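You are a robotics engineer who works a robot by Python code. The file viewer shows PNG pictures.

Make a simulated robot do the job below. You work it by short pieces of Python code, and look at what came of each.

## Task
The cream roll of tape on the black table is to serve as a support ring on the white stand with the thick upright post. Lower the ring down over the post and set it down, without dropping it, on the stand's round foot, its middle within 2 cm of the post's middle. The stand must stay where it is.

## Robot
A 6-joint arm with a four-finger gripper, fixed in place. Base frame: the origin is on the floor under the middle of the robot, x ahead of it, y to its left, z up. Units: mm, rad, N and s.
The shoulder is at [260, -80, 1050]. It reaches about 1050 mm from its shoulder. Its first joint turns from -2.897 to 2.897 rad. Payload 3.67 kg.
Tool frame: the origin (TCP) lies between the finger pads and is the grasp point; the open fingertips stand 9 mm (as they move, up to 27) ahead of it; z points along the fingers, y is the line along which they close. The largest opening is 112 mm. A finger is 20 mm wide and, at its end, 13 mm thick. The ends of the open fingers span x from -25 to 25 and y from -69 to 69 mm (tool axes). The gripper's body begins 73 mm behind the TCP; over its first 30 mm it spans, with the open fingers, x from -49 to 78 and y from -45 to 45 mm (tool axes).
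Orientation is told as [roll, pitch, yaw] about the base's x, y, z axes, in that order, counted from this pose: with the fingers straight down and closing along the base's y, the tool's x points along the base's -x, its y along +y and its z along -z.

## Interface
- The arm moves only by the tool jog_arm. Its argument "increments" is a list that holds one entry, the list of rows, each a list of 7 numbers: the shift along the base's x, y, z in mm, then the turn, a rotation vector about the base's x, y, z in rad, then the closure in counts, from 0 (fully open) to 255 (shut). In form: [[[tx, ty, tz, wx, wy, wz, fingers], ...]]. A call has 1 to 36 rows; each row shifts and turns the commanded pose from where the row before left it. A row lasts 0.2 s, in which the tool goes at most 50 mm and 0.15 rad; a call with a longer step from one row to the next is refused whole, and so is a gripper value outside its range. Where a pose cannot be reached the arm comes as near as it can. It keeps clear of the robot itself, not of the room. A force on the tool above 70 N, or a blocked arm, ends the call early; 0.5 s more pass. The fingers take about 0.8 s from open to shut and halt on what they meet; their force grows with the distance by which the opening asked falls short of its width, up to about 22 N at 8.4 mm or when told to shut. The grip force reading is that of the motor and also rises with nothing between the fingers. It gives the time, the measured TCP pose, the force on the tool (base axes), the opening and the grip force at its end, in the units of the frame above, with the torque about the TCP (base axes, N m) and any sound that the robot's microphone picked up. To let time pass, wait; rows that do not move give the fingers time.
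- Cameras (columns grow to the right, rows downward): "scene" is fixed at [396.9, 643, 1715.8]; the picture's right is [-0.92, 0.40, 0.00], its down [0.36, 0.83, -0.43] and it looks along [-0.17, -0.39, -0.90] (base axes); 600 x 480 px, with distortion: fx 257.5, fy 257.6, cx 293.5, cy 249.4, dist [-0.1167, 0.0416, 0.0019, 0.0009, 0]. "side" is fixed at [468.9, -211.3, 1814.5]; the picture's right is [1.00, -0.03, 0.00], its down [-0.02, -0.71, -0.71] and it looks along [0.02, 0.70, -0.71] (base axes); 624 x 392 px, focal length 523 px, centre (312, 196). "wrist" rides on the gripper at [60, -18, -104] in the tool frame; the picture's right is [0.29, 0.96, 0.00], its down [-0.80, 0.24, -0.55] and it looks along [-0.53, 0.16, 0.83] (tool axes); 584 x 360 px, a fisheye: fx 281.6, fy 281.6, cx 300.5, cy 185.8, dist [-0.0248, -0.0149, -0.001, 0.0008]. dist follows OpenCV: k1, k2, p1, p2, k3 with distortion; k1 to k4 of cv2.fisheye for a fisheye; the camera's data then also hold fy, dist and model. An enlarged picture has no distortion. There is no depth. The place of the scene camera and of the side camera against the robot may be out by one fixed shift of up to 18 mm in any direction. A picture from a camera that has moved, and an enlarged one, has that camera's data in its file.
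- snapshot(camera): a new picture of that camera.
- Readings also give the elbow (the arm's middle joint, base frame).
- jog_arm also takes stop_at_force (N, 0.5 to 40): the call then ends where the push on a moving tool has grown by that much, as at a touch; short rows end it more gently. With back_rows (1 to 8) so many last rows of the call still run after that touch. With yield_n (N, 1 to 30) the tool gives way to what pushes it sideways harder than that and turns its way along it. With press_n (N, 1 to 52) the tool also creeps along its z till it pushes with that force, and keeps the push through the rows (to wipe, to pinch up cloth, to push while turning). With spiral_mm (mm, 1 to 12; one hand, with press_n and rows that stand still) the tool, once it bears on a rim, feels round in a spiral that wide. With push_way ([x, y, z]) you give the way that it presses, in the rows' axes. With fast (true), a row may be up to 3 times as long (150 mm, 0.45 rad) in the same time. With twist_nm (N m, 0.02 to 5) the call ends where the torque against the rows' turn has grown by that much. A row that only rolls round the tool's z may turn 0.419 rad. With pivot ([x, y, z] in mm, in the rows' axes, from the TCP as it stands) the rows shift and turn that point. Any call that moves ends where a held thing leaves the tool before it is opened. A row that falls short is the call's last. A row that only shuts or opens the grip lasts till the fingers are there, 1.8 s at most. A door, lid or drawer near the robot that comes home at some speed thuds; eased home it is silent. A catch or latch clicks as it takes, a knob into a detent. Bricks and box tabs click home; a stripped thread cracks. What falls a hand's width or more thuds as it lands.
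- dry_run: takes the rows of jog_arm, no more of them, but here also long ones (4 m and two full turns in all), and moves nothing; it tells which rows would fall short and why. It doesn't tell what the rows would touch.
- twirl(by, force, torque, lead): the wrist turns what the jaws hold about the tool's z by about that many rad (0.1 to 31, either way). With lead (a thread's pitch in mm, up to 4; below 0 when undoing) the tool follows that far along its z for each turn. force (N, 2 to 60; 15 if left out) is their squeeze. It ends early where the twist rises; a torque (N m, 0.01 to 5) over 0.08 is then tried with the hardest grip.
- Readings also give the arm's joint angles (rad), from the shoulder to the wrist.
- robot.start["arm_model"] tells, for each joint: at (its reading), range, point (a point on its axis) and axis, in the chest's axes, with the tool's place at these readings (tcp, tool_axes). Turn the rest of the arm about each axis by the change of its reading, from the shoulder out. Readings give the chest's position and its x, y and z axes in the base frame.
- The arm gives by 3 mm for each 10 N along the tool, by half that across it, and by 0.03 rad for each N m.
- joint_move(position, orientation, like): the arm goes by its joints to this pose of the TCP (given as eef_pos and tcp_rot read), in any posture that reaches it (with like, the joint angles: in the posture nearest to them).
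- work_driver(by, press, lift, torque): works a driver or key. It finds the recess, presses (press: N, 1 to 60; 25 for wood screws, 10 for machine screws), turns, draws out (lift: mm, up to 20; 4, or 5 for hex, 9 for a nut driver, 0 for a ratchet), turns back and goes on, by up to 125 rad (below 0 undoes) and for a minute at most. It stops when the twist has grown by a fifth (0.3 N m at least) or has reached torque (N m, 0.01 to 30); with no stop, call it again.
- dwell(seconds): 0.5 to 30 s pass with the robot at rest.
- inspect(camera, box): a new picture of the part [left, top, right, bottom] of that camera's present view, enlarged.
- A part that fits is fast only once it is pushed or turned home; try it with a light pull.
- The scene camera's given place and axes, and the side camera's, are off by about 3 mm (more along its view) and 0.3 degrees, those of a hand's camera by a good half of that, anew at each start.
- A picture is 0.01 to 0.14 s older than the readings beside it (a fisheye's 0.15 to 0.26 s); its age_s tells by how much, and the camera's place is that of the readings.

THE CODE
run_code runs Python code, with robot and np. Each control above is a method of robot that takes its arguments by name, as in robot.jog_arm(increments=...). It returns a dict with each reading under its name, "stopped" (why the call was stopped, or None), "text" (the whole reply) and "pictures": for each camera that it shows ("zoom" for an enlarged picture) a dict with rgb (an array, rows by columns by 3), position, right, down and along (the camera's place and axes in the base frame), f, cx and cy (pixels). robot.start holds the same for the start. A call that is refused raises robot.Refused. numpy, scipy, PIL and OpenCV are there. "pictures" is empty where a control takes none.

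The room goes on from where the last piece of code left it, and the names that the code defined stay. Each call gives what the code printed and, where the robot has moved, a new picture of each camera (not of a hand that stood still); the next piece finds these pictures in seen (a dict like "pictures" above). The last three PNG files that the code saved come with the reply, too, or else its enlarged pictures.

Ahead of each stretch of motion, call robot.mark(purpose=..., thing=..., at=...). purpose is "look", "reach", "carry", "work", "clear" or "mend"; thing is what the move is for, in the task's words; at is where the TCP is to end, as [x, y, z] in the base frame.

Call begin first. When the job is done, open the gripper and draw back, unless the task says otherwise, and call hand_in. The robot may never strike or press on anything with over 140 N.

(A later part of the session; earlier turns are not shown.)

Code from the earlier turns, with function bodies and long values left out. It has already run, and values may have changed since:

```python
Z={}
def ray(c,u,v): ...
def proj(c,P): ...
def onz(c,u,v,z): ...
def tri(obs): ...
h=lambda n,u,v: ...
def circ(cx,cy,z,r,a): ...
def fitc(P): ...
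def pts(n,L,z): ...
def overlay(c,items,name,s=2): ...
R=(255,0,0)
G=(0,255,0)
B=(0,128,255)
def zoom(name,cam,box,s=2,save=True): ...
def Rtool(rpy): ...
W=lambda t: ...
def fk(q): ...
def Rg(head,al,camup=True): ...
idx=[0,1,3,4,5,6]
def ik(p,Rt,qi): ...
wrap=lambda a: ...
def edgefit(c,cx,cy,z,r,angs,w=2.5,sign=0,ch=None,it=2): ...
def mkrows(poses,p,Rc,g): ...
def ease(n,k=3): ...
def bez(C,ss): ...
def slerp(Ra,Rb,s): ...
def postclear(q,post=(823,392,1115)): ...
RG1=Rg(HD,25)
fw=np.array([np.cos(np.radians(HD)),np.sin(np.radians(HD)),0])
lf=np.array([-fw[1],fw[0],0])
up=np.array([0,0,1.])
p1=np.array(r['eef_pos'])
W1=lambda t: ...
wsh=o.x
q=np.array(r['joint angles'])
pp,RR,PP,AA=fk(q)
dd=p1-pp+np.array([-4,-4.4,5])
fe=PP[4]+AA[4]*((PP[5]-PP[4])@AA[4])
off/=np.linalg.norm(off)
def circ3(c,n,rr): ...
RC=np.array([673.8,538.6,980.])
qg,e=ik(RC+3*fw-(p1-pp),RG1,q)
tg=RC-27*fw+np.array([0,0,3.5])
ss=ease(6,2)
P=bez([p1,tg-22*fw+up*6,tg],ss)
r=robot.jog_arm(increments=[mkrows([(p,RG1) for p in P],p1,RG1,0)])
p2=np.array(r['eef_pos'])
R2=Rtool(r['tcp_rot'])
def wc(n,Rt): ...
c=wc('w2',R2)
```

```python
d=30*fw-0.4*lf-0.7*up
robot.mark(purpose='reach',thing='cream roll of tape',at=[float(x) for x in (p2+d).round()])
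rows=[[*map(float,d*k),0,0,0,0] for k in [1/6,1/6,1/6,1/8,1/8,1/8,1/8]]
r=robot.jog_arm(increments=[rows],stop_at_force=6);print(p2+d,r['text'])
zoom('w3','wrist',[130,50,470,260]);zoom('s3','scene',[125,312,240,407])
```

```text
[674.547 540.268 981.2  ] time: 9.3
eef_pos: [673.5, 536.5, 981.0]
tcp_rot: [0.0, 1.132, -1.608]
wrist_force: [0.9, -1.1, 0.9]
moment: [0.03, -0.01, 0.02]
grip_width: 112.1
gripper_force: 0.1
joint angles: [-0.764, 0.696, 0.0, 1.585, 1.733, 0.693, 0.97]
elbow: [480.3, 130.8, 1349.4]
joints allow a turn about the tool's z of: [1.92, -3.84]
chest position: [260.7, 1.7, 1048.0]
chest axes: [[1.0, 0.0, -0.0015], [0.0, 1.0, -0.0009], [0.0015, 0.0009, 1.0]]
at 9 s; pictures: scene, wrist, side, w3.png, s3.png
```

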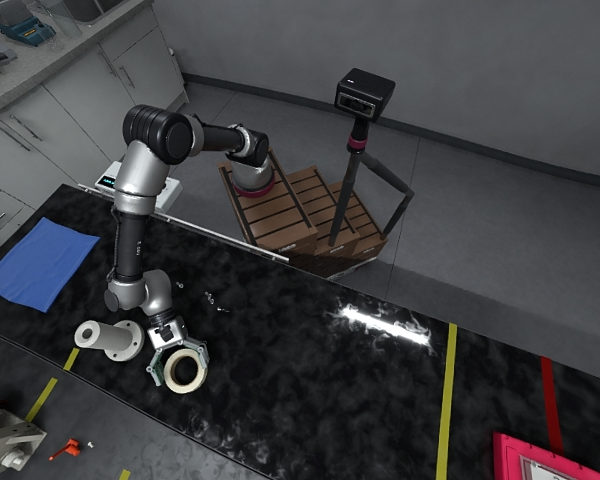

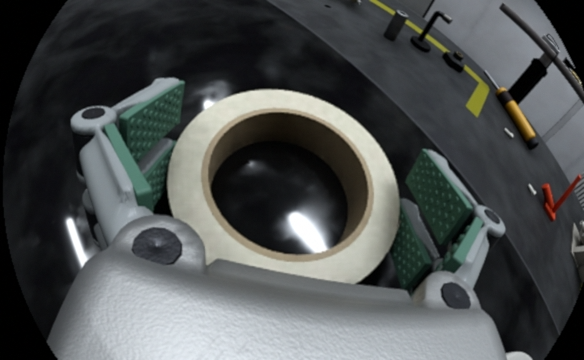

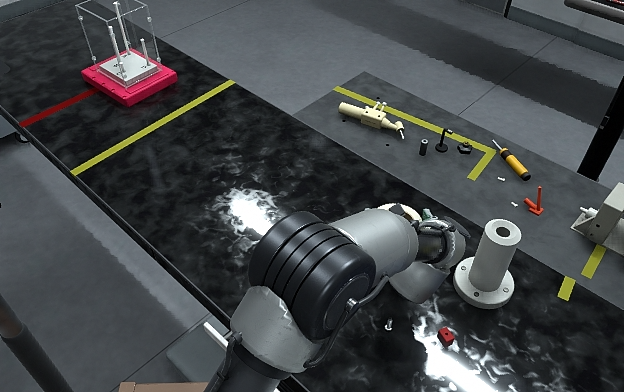

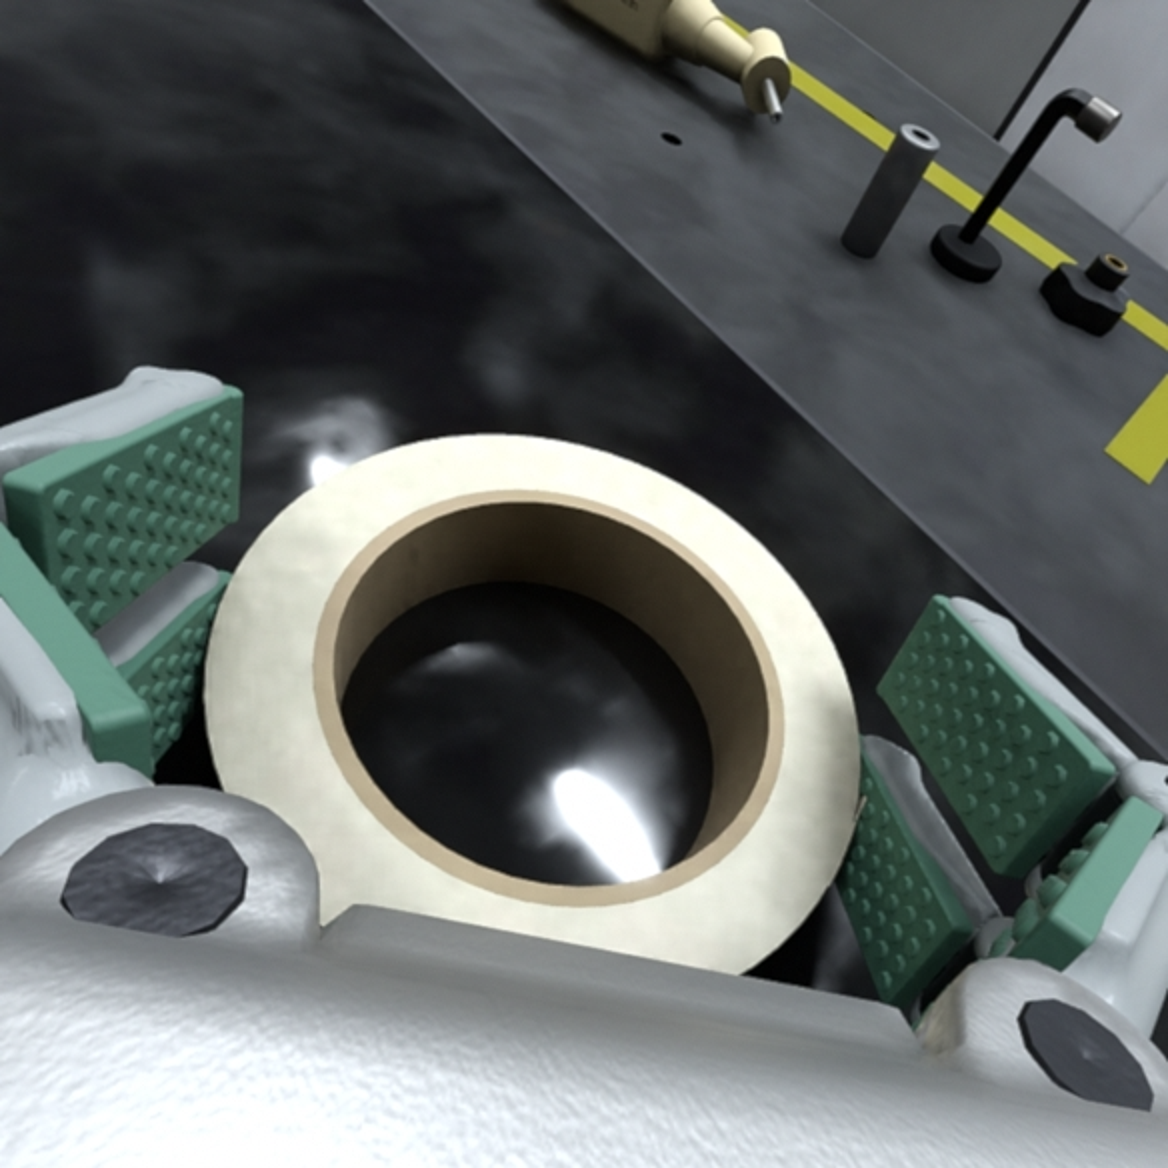

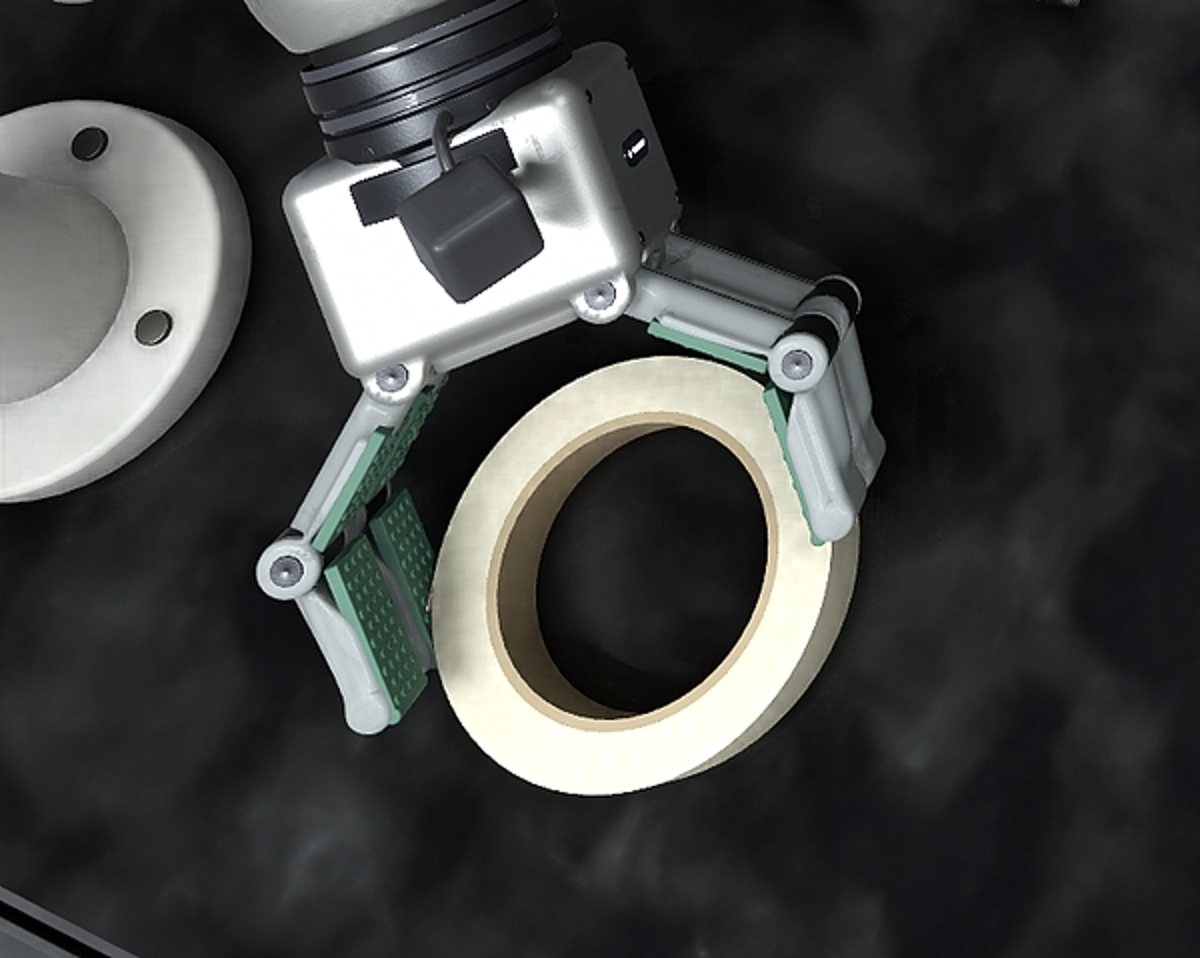

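```python
p3=np.array(r['eef_pos']);R3=Rtool(r['tcp_rot'])
c=wc('w3',R3)
for z in [974,975,976]:
    L=np.array([(333,665),(525,502),(769,720),(590,886)])/2
    g=fitc(onz(c,L[:,0],L[:,1],z))
    a=edgefit(c,g[0],g[1],z,g[2]*56/38,np.r_[0:190:4],sign=-1)[0];b=edgefit(c,g[0],g[1],z,g[2]-.4,np.arange(0,360,4),w=1.8,sign=1)[0]
    d=np.r_[b[:2],z]-p3
    print(z,a,b,'fw',d@fw,'left',d@lf)
print(edgefit(Z['s3'],669.4,534.2,979,37.5,np.arange(0,360,4),w=2,sign=1)[0])
```

```text
974 [673.358 538.628  55.998   0.044  42.   ] [673.238 538.528  37.817   0.045  82.   ] fw 2.017193443860897 left 0.33285547520631703
975 [673.181 537.942  55.465   0.043  42.   ] [673.062 537.85   37.454   0.044  83.   ] fw 1.3342034691385611 left 0.4849498602450765
976 [673.008 537.265  54.928   0.042  42.   ] [672.889 537.17   37.094   0.042  83.   ] fw 0.6479469387607011 left 0.6339232338269948
[669.431 533.379  37.883   0.046  79.   ]
at 9 s; pictures: none, as the robot has not moved
```

```python
d=5*fw+0.2*lf
robot.mark(purpose='reach',thing='cream roll of tape',at=[float(x) for x in (p3+d).round()])
rows=[[*map(float,d*k),0,0,0,g] for k,g in [(.6,0),(.4,0),(0,0),(0,40),(0,40),(0,40)]]
r=robot.jog_arm(increments=[rows]);print(p3+d,r['text'])
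zoom('w4','wrist',[130,50,470,260]);zoom('s4','scene',[125,312,240,407])
print(edgefit(Z['s4'],669.4,534.2,979,37.5,np.arange(0,360,4),w=2,sign=1)[0])
```

```text
[673.475 541.504 981.   ] time: 11.1
eef_pos: [672.8, 541.5, 981.0]
tcp_rot: [-0.001, 1.13, -1.609]
wrist_force: [0.5, 0.2, 0.4]
mean force: [0.11, -0.06, 0.51]
moment: [-0.01, -0.12, 0.02]
grip_width: 109.2
gripper_force: 22.0
joint angles: [-0.771, 0.702, 0.0, 1.569, 1.726, 0.686, 0.986]
elbow: [478.1, 130.2, 1347.7]
joints allow a turn about the tool's z of: [1.92, -4.014]
chest position: [260.7, 1.7, 1048.0]
chest axes: [[1.0, 0.0, -0.0015], [0.0, 1.0, -0.0009], [0.0015, 0.0009, 1.0]]
[669.081 533.724  37.877   0.044  81.   ]
at 11 s; pictures: scene, wrist, side, w4.png, s4.png
```

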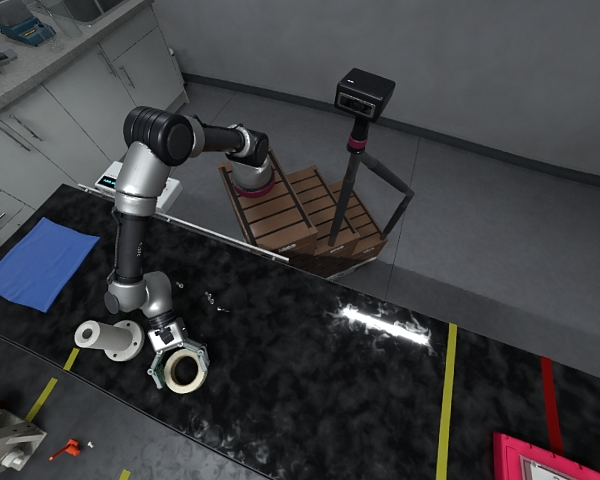

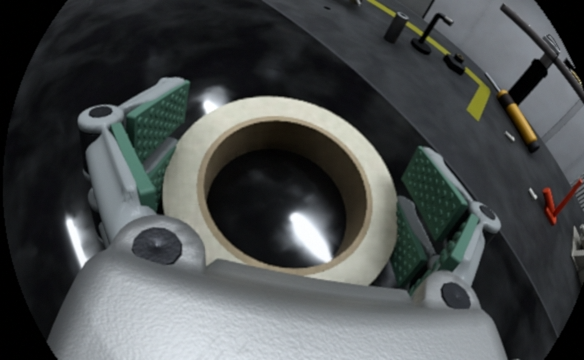

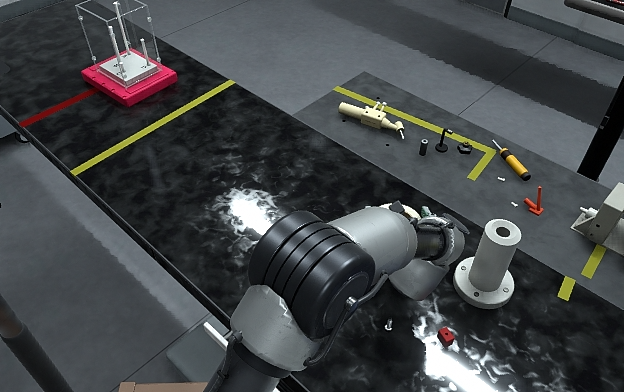

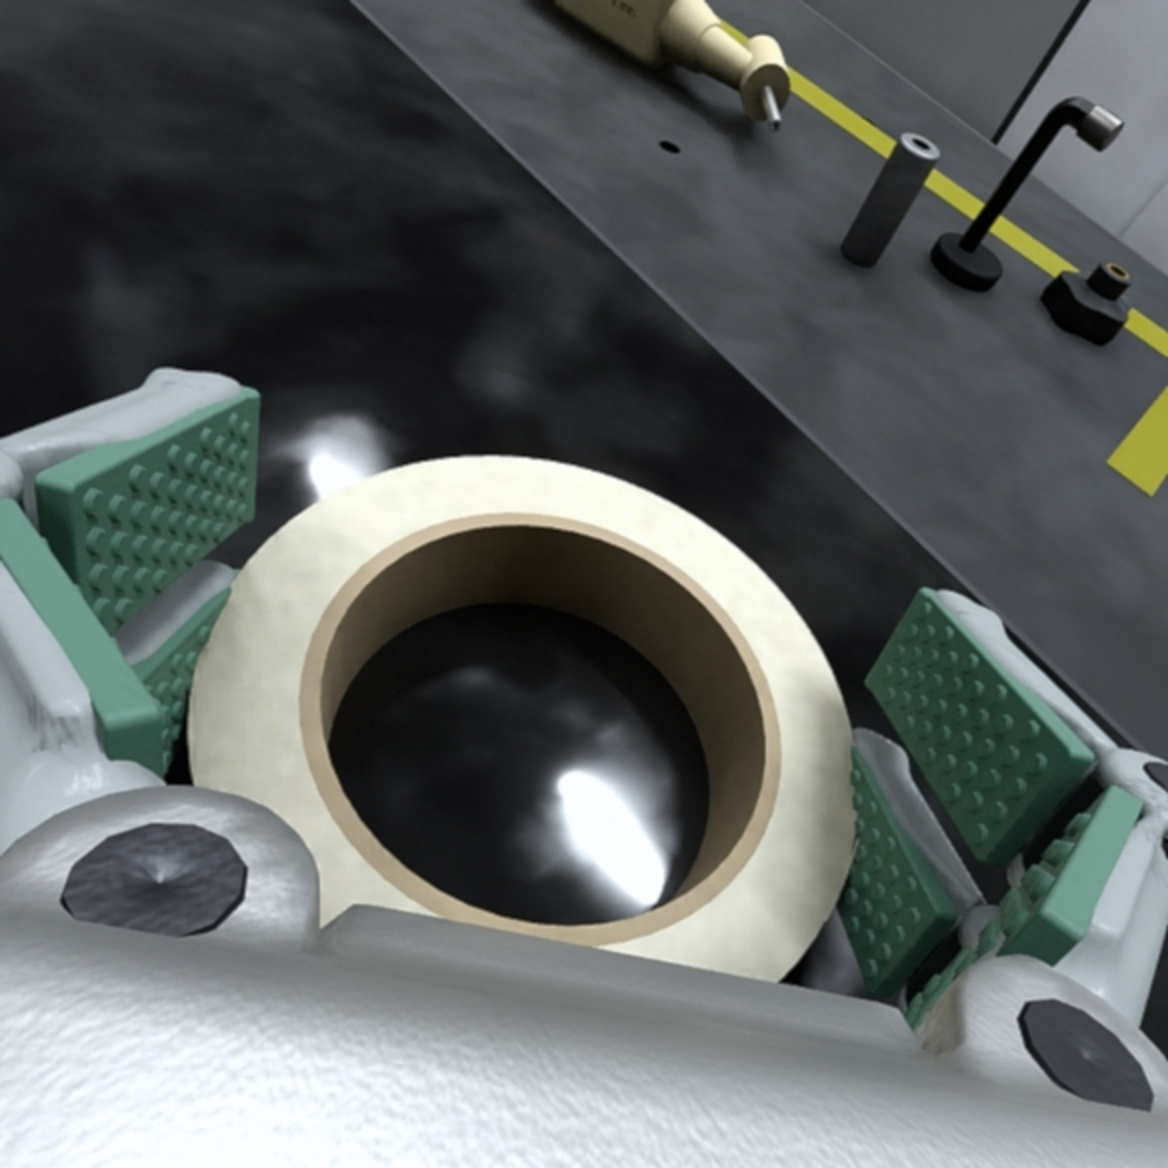

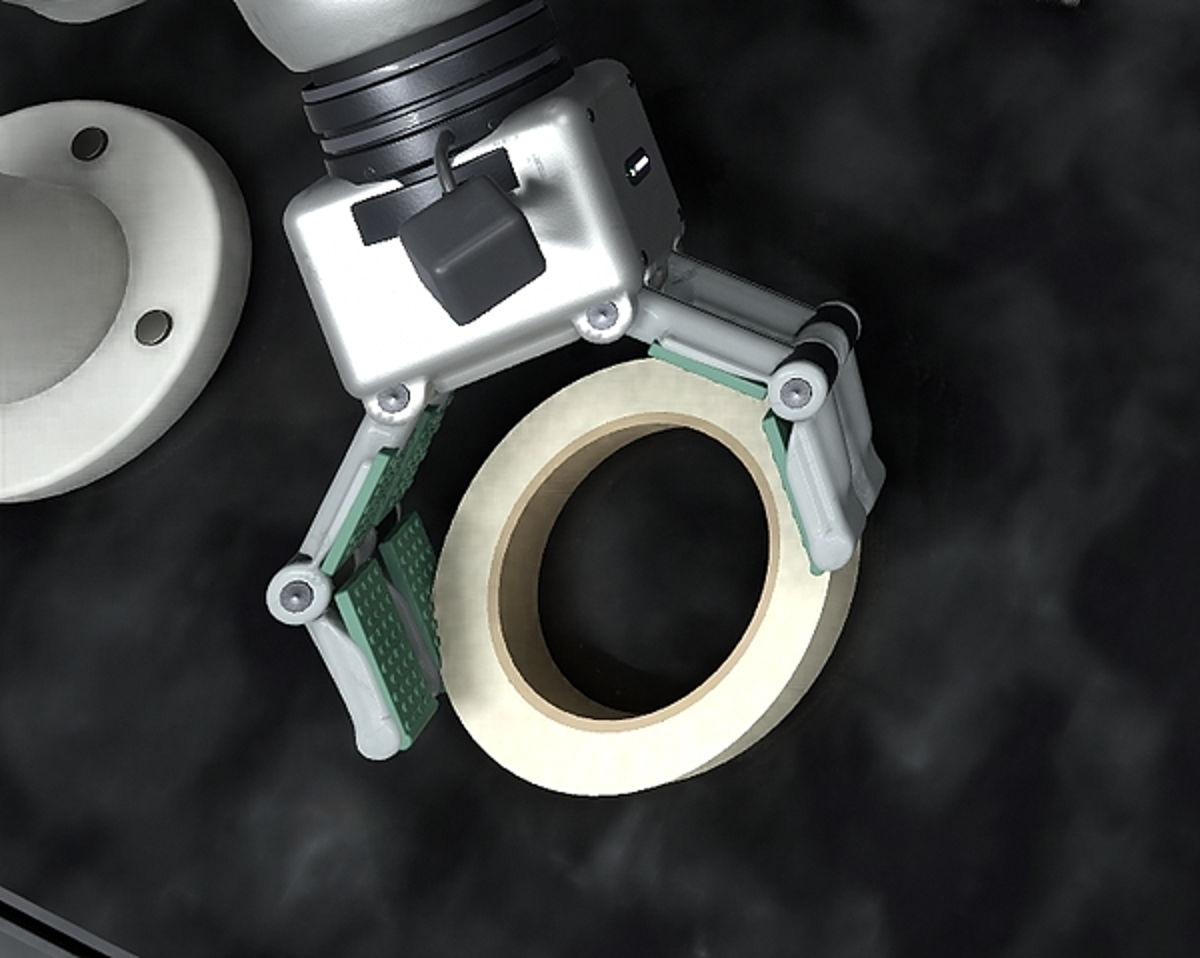

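```python
p4=np.array(r['eef_pos']);R4=Rtool(r['tcp_rot'])
robot.mark(purpose='carry',thing='cream roll of tape',at=[826,394,1001])
r=robot.jog_arm(increments=[[[0,0,z,0,0,0,40] for z in (5,12,13,8)]]);print(r['text'])
p5=np.array(r['eef_pos']);R5=Rtool(r['tcp_rot'])
zoom('w5','wrist',[130,50,470,260])
for n,p,Rr in [('w4',p4,R4),('w5',p5,R5)]:
    c=wc(n,Rr);g=p-3*fw;z=p[2]-7.2
    a=edgefit(c,g[0],g[1],z,56,np.r_[10:170:4],sign=-1)[0];b=edgefit(c,g[0],g[1],z,37.6,np.arange(0,360,4),w=1.8,sign=1)[0]
    d=np.r_[b[:2],z]-p;print(a,b,d@fw,d@lf)
```

```text
time: 12.4
eef_pos: [673.4, 541.2, 1018.4]
tcp_rot: [-0.001, 1.13, -1.609]
wrist_force: [-0.1, -0.6, -0.1]
moment: [0.0, 0.01, 0.04]
grip_width: 109.2
gripper_force: 22.0
joint angles: [-0.778, 0.644, 0.0, 1.557, 1.642, 0.672, 1.098]
elbow: [463.2, 119.4, 1369.8]
joints allow a turn about the tool's z of: [1.92, -4.014]
chest position: [260.7, 1.7, 1048.0]
chest axes: [[1.0, 0.0, -0.0016], [0.0, 1.0, -0.001], [0.0016, 0.001, 1.0]]
[672.848 538.182  56.025   0.048  36.   ] [672.653 538.17   37.807   0.053  89.   ] -3.333352912835494 0.030326449705551387
[673.06  539.164  55.66    0.04   38.   ] [672.966 539.083  37.603   0.046  86.   ] -2.130642845359954 0.3596367581651067
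at 12 s; pictures: scene, wrist, side, w5.png
```

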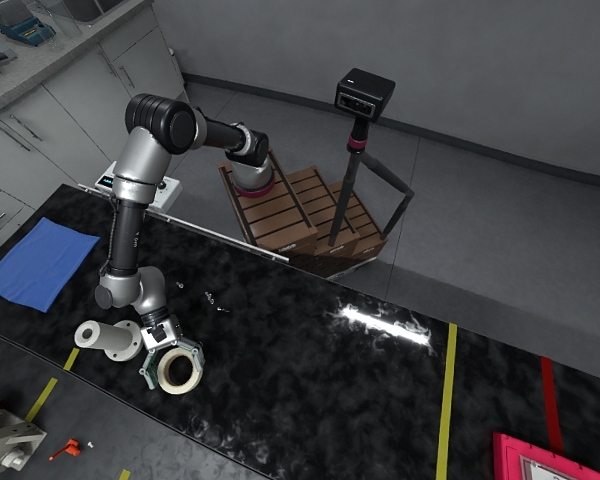

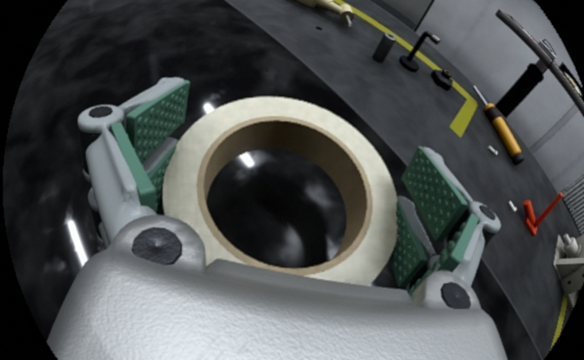

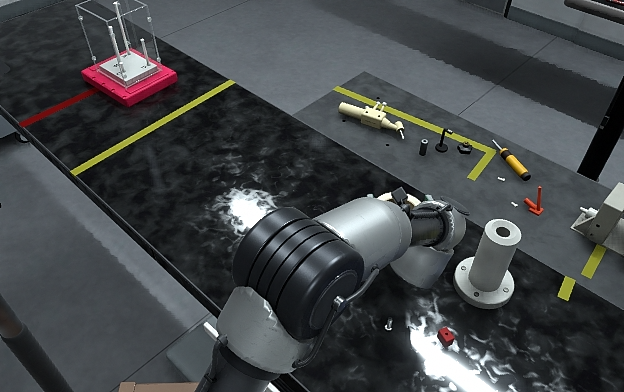

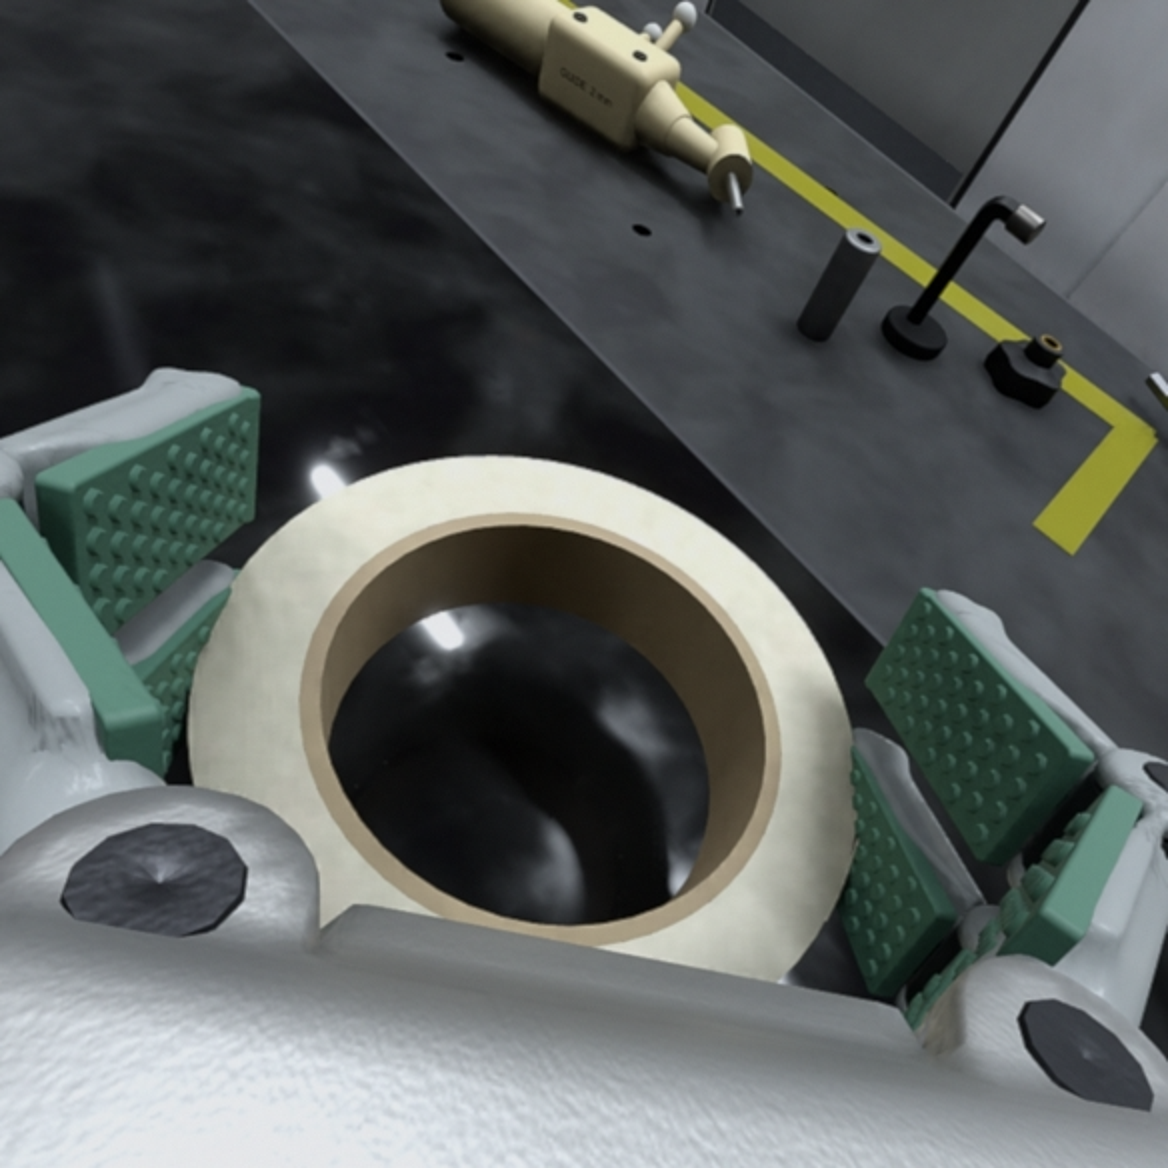

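```python
HD2=80;RG2=Rg(HD2,25)
fw2=np.array([np.cos(np.radians(HD2)),np.sin(np.radians(HD2)),0]);lf2=np.array([-fw2[1],fw2[0],0])
hov=np.array([826.7,393.6,1164.])
ss=ease(14,3)
P=bez([p5,[673,541,1215],[800,420,1215],hov],ss)
poses=[(P[i],slerp(RG1,RG2,ss[i])) for i in range(len(ss))]
q=np.array(r['joint angles']);ok=True
for pp,RR in poses:
    q,e=ik(pp,RR,q)
    X=np.r_[circ(pp[0],pp[1]-3,pp[2]-31,56,np.linspace(0,6.3,40)),pp+np.array([[-26,y,z] for y in(-78,-56,56,78) for z in(10,-20,-48)]+[[-49,y,-73] for y in(-45,0,45)])@RR.T]
    cl=np.hypot(np.maximum(np.hypot(X[:,0]-826.4,X[:,1]-390.6)-31,0),np.maximum(X[:,2]-1115,0)).min()
    print(pp.round(),q[idx].round(2),postclear(q)[0],round(cl));ok&=cl>15
if ok:
    robot.mark(purpose='carry',thing='cream roll of tape',at=[826,394,1001])
    r=robot.jog_arm(increments=[mkrows(poses,p5,RG1,40)]);print(r['text'])
    p6=np.array(r['eef_pos']);R6=Rtool(r['tcp_rot'])
    zoom('w6','wrist',[130,50,470,260]);zoom('s6','scene',[35,275,160,375]);zoom('d6','side',[410,160,610,315])
```

```text
[ 673.  541. 1026.] [-0.78  0.64  1.55  1.63  0.67  1.12] [69. 64. 77.] 90
[ 674.  541. 1041.] [-0.78  0.61  1.54  1.6   0.66  1.16] [70. 75. 89.] 89
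[ 676.  539. 1064.] [-0.79  0.58  1.53  1.55  0.65  1.24] [ 69.  89. 109.] 86
[ 681.  534. 1093.] [-0.79  0.54  1.52  1.48  0.64  1.33] [ 70. 103. 135.] 79
[ 689.  526. 1121.] [-0.78  0.5   1.5   1.4   0.64  1.43] [ 71. 117. 160.] 67
[ 701.  514. 1146.] [-0.76  0.47  1.47  1.34  0.66  1.51] [ 70. 132. 181.] 58
[ 717.  499. 1167.] [-0.73  0.45  1.45  1.28  0.68  1.58] [ 67. 145. 199.] 56
[ 736.  481. 1182.] [-0.7   0.44  1.43  1.24  0.72  1.61] [ 63. 157. 212.] 53
[ 757.  461. 1190.] [-0.65  0.44  1.4   1.22  0.75  1.63] [ 60. 167. 220.] 46
[ 778.  440. 1192.] [-0.61  0.45  1.38  1.21  0.79  1.63] [ 56. 174. 224.] 46
[ 800.  420. 1188.] [-0.56  0.47  1.37  1.22  0.82  1.61] [ 50. 178. 225.] 42
[ 815.  405. 1179.] [-0.52  0.48  1.37  1.23  0.84  1.58] [ 43. 179. 222.] 34
[ 823.  397. 1170.] [-0.5   0.5   1.37  1.24  0.84  1.56] [ 36. 178. 218.] 31
[ 827.  394. 1164.] [-0.5   0.51  1.37  1.25  0.84  1.54] [ 31. 177. 215.] 31
time: 15.6
eef_pos: [828.9, 394.4, 1164.5]
tcp_rot: [-0.003, 1.137, -1.749]
wrist_force: [0.0, 0.1, -1.1]
moment: [-0.01, -0.02, -0.03]
grip_width: 109.2
gripper_force: 22.0
joint angles: [-0.497, 0.501, 0.0, 1.375, 1.255, 0.84, 1.543]
elbow: [470.6, 33.2, 1401.5]
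joints allow a turn about the tool's z of: [1.396, -4.538]
chest position: [260.8, 1.2, 1048.0]
chest axes: [[1.0, 0.0, -0.0017], [0.0, 1.0, -0.0005], [0.0017, 0.0005, 1.0]]
at 16 s; pictures: scene, wrist, side, w6.png, s6.png, d6.png
```

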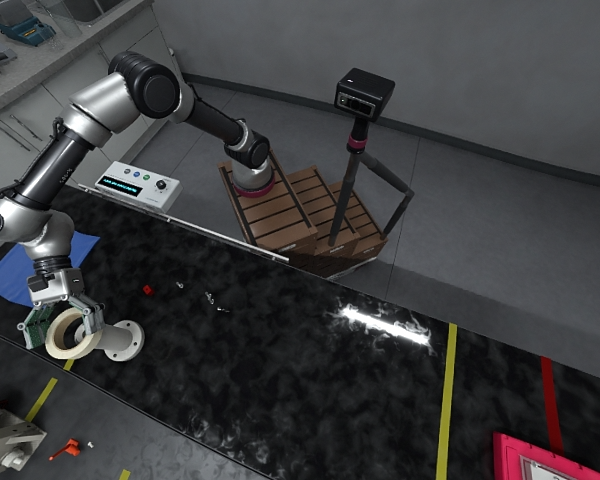

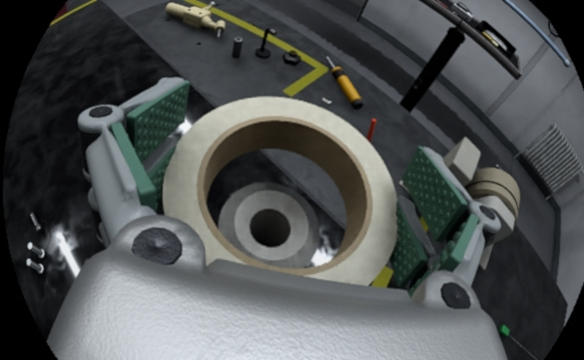

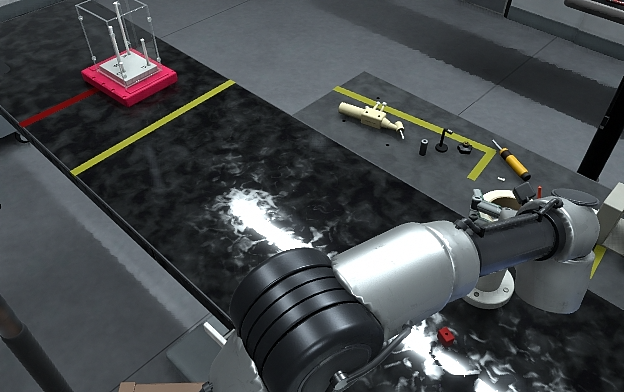

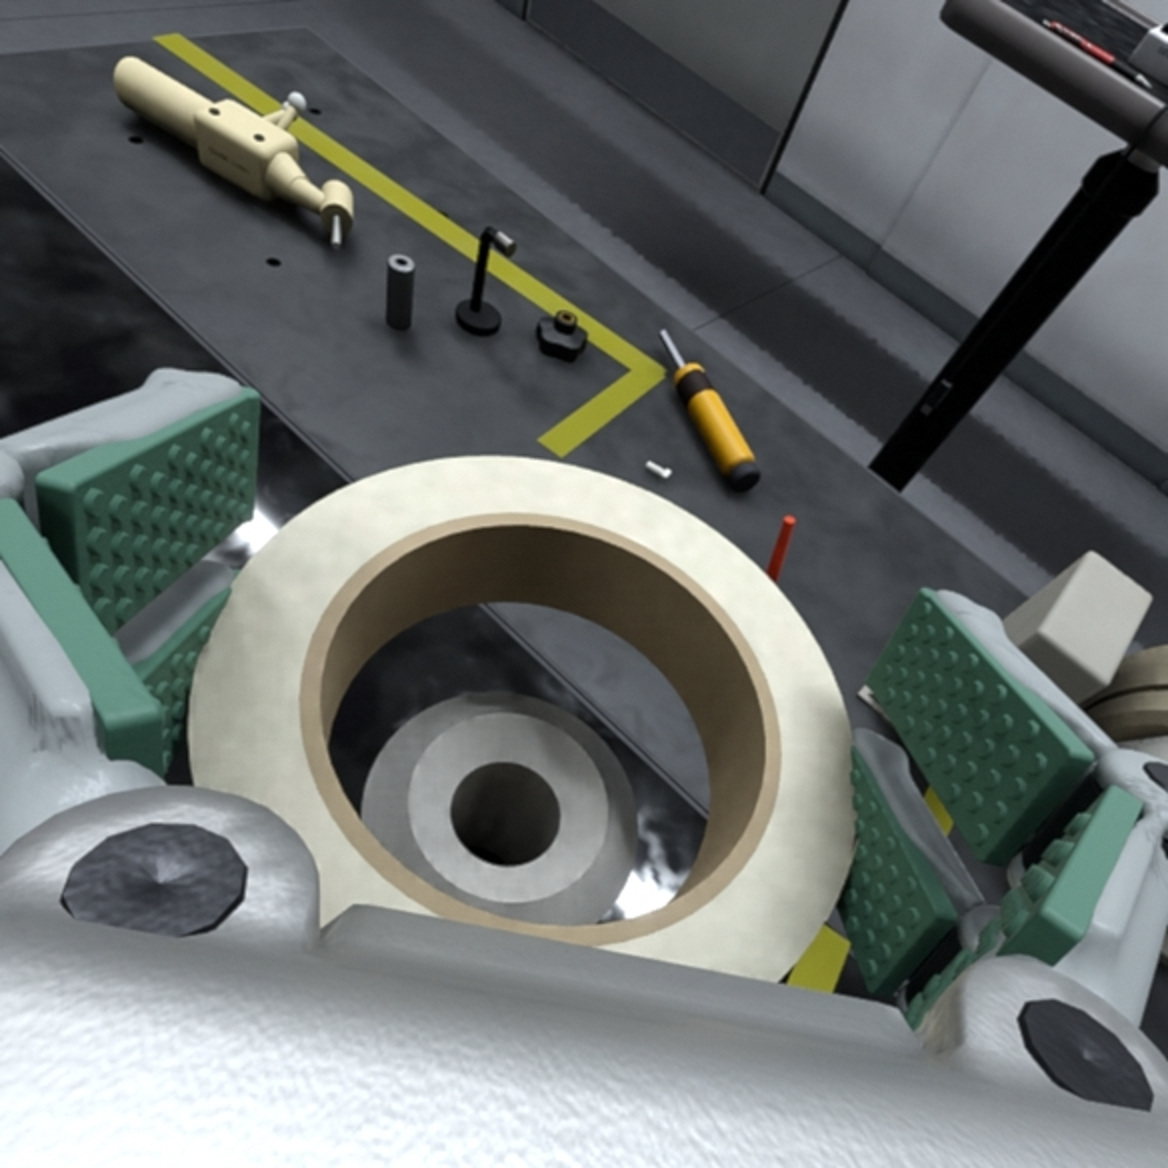

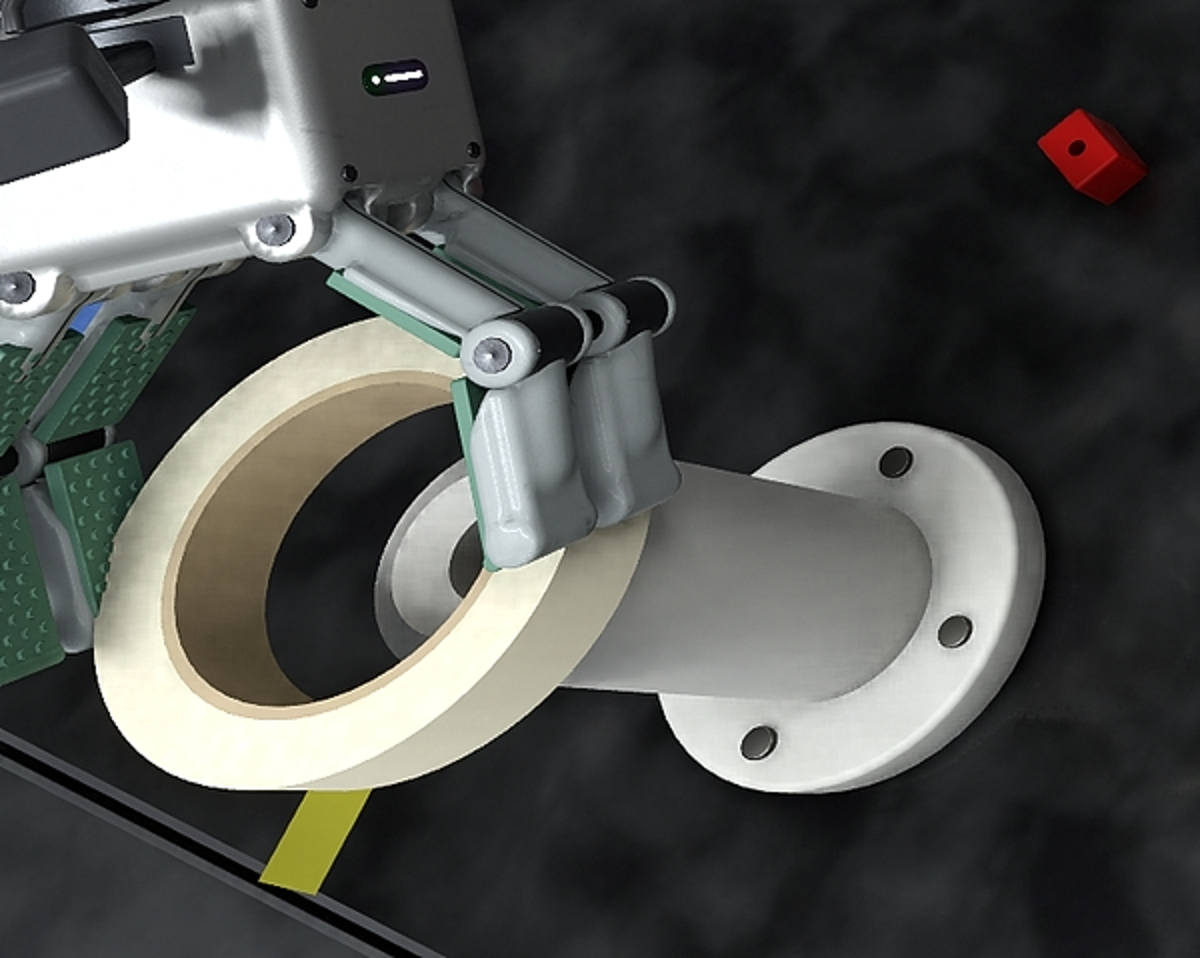

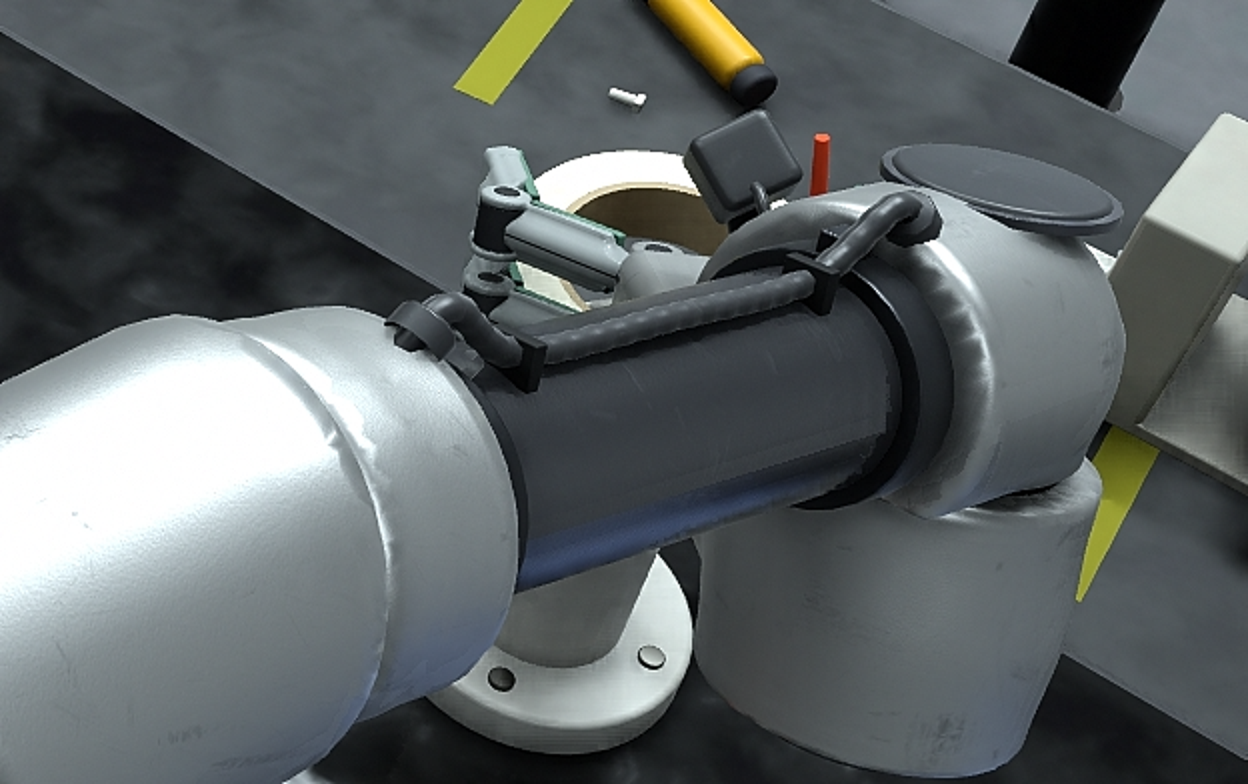

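```python
c=wc('w6',R6);g=p6-3*fw2
for dz in (6.5,7.2,8):
    z=p6[2]-dz
    a=edgefit(c,g[0],g[1],z,56,np.r_[5:160:4],sign=-1)[0];b=edgefit(c,g[0],g[1],z,37.6,np.arange(0,360,4),w=1.8,sign=1)[0];print('ring',z,a,b)
print('hole in fixed cams',edgefit(Z['side_stand'],823.7,386.7,1113.5,12.3,np.arange(0,360,6),w=2,sign=1)[0],edgefit(Z['scene_stand'],822.4,386.3,1113.5,12.3,np.arange(0,360,6),w=2,sign=1)[0])
print('ridge',edgefit(Z['scene_stand'],822.4,386.3,1119.7,21.7,np.arange(0,360,6),w=2)[0])
for z in (1106,1108.5,1111):
    L=np.array([(450,812),(505,762),(561,815),(507,866)])/2;g=fitc(onz(c,L[:,0],L[:,1],z))
    print(z,edgefit(c,g[0],g[1],z,g[2],np.arange(0,360,6),w=2,sign=1)[0],edgefit(c,g[0],g[1],z+6.2,21.7,np.arange(0,360,6),w=2,sign=-1)[0],edgefit(c,g[0],g[1],z,31,np.r_[0:180:5],w=2,sign=-1)[0])
for z in (1160.5,1162.5,1164.5):
    g=fitc(pts('s6',[(175,600),(275,706),(400,382),(430,633)],z))
    print('scene',z,edgefit(Z['s6'],g[0],g[1],z,37.7,np.r_[-110:130:4],w=1.8)[0],edgefit(Z['s6'],g[0],g[1],z,56,np.r_[-100:-30:4,10:140:4],w=2,sign=-1)[0],'side',edgefit(Z['d6'],g[0],g[1],z,56,np.r_[75:135:3],w=3,sign=-1)[0])
```

```text
ring 1158.0 [827.404 391.663  55.4     0.04   36.   ] [827.211 391.212  37.608   0.054  82.   ]
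ring 1157.3 [827.611 392.116  55.742   0.04   35.   ] [827.393 391.628  37.859   0.055  83.   ]
ring 1156.5 [827.817 392.596  56.17    0.04   35.   ] [827.596 392.106  38.148   0.056  83.   ]
hole in fixed cams [823.667 386.382  12.354   0.065  60.   ] [822.527 386.143  12.373   0.036  59.   ]
ridge [822.729 386.04   21.65    0.042  55.   ]
1106 [827.282 390.846  12.436   0.029  60.   ] [827.331 390.952  22.024   0.044  56.   ] [827.237 390.914  31.349   0.125  30.   ]
1108.5 [826.857 389.854  12.236   0.029  60.   ] [826.888 389.922  21.658   0.045  56.   ] [826.786 389.997  30.787   0.133  33.   ]
1111 [826.434 388.864  12.037   0.028  60.   ] [826.446 388.884  21.287   0.046  56.   ] [826.389 388.923  30.352   0.121  30.   ]
scene 1160.5 [824.439 387.14   37.905   0.062  58.   ] [824.515 387.169  55.887   0.072  47.   ] side [825.178 389.666  55.311   0.157  20.   ]
scene 1162.5 [822.897 388.061  37.768   0.06   58.   ] [822.979 388.094  55.684   0.073  48.   ] side [824.001 387.991  54.96    0.157  20.   ]
Traceback (most recent call last):
  File "code20", line 13, in <module>
    print('scene',z,edgefit(Z['s6'],g[0],g[1],z,37.7,np.r_[-110:130:4],w=1.8)[0],edgefit(Z['s6'],g[0],g[1],z,56,np.r_[-100:-30:4,10:140:4],w=2,sign=-1)[0],'side',edgefit(Z['d6'],g[0],g[1],z,56,np.r_[75:135:3],w=3,sign=-1)[0])
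                                                                                                                                                                  ~~~~~~~^^^^^^^^^^^^^^^^^^^^^^^^^^^^^^^^^^^^^^^^^^^^^^^^^^^^
  File "code8", line 18, in edgefit
    cx,cy,r,s=fitc(out);e=np.abs(np.hypot(out[:,0]-cx,out[:,1]-cy)-r);m=e<max(2.2*s,.1);out=out[m];uv=uv[m]
              ~~~~^^^^^
  File "code4", line 5, in fitc
    A=np.c_[2*P[:,0],2*P[:,1],np.ones(len(P))]; s=np.linalg.lstsq(A,(P[:,:2]**2).sum(1),rcond=None)[0]
              ~^^^^^
IndexError: too many indices for array: array is 1-dimensional, but 2 were indexed
at 16 s; pictures: none, as the robot has not moved
```

```python
robot.mark(purpose='carry',thing='cream roll of tape',at=[828,393,1001])
dz=[4,8,10,10,12,14,14,14,14,14,10,5]
rows=[[-.3 if i<2 else 0,-.9 if i<2 else 0,-z,0,0,0,40] for i,z in enumerate(dz)]
r=robot.jog_arm(increments=[rows]);print(r['text'])
p7=np.array(r['eef_pos']);R7=Rtool(r['tcp_rot'])
zoom('w7','wrist',[130,50,470,260]);zoom('s7','scene',[50,278,175,378])
```

```text
time: 18.4
eef_pos: [826.3, 392.2, 1033.8]
tcp_rot: [-0.003, 1.137, -1.749]
wrist_force: [-0.3, -1.0, -1.0]
moment: [0.07, 0.0, -0.02]
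grip_width: 109.2
gripper_force: 21.9
joint angles: [-0.469, 0.646, 0.0, 1.501, 1.496, 0.813, 1.171]
elbow: [514.1, 52.0, 1361.5]
joints allow a turn about the tool's z of: [1.745, -4.189]
chest position: [260.9, 1.3, 1048.0]
chest axes: [[1.0, 0.0, -0.0017], [0.0, 1.0, -0.0005], [0.0017, 0.0005, 1.0]]
at 18 s; pictures: scene, wrist, side, w7.png, s7.png
```

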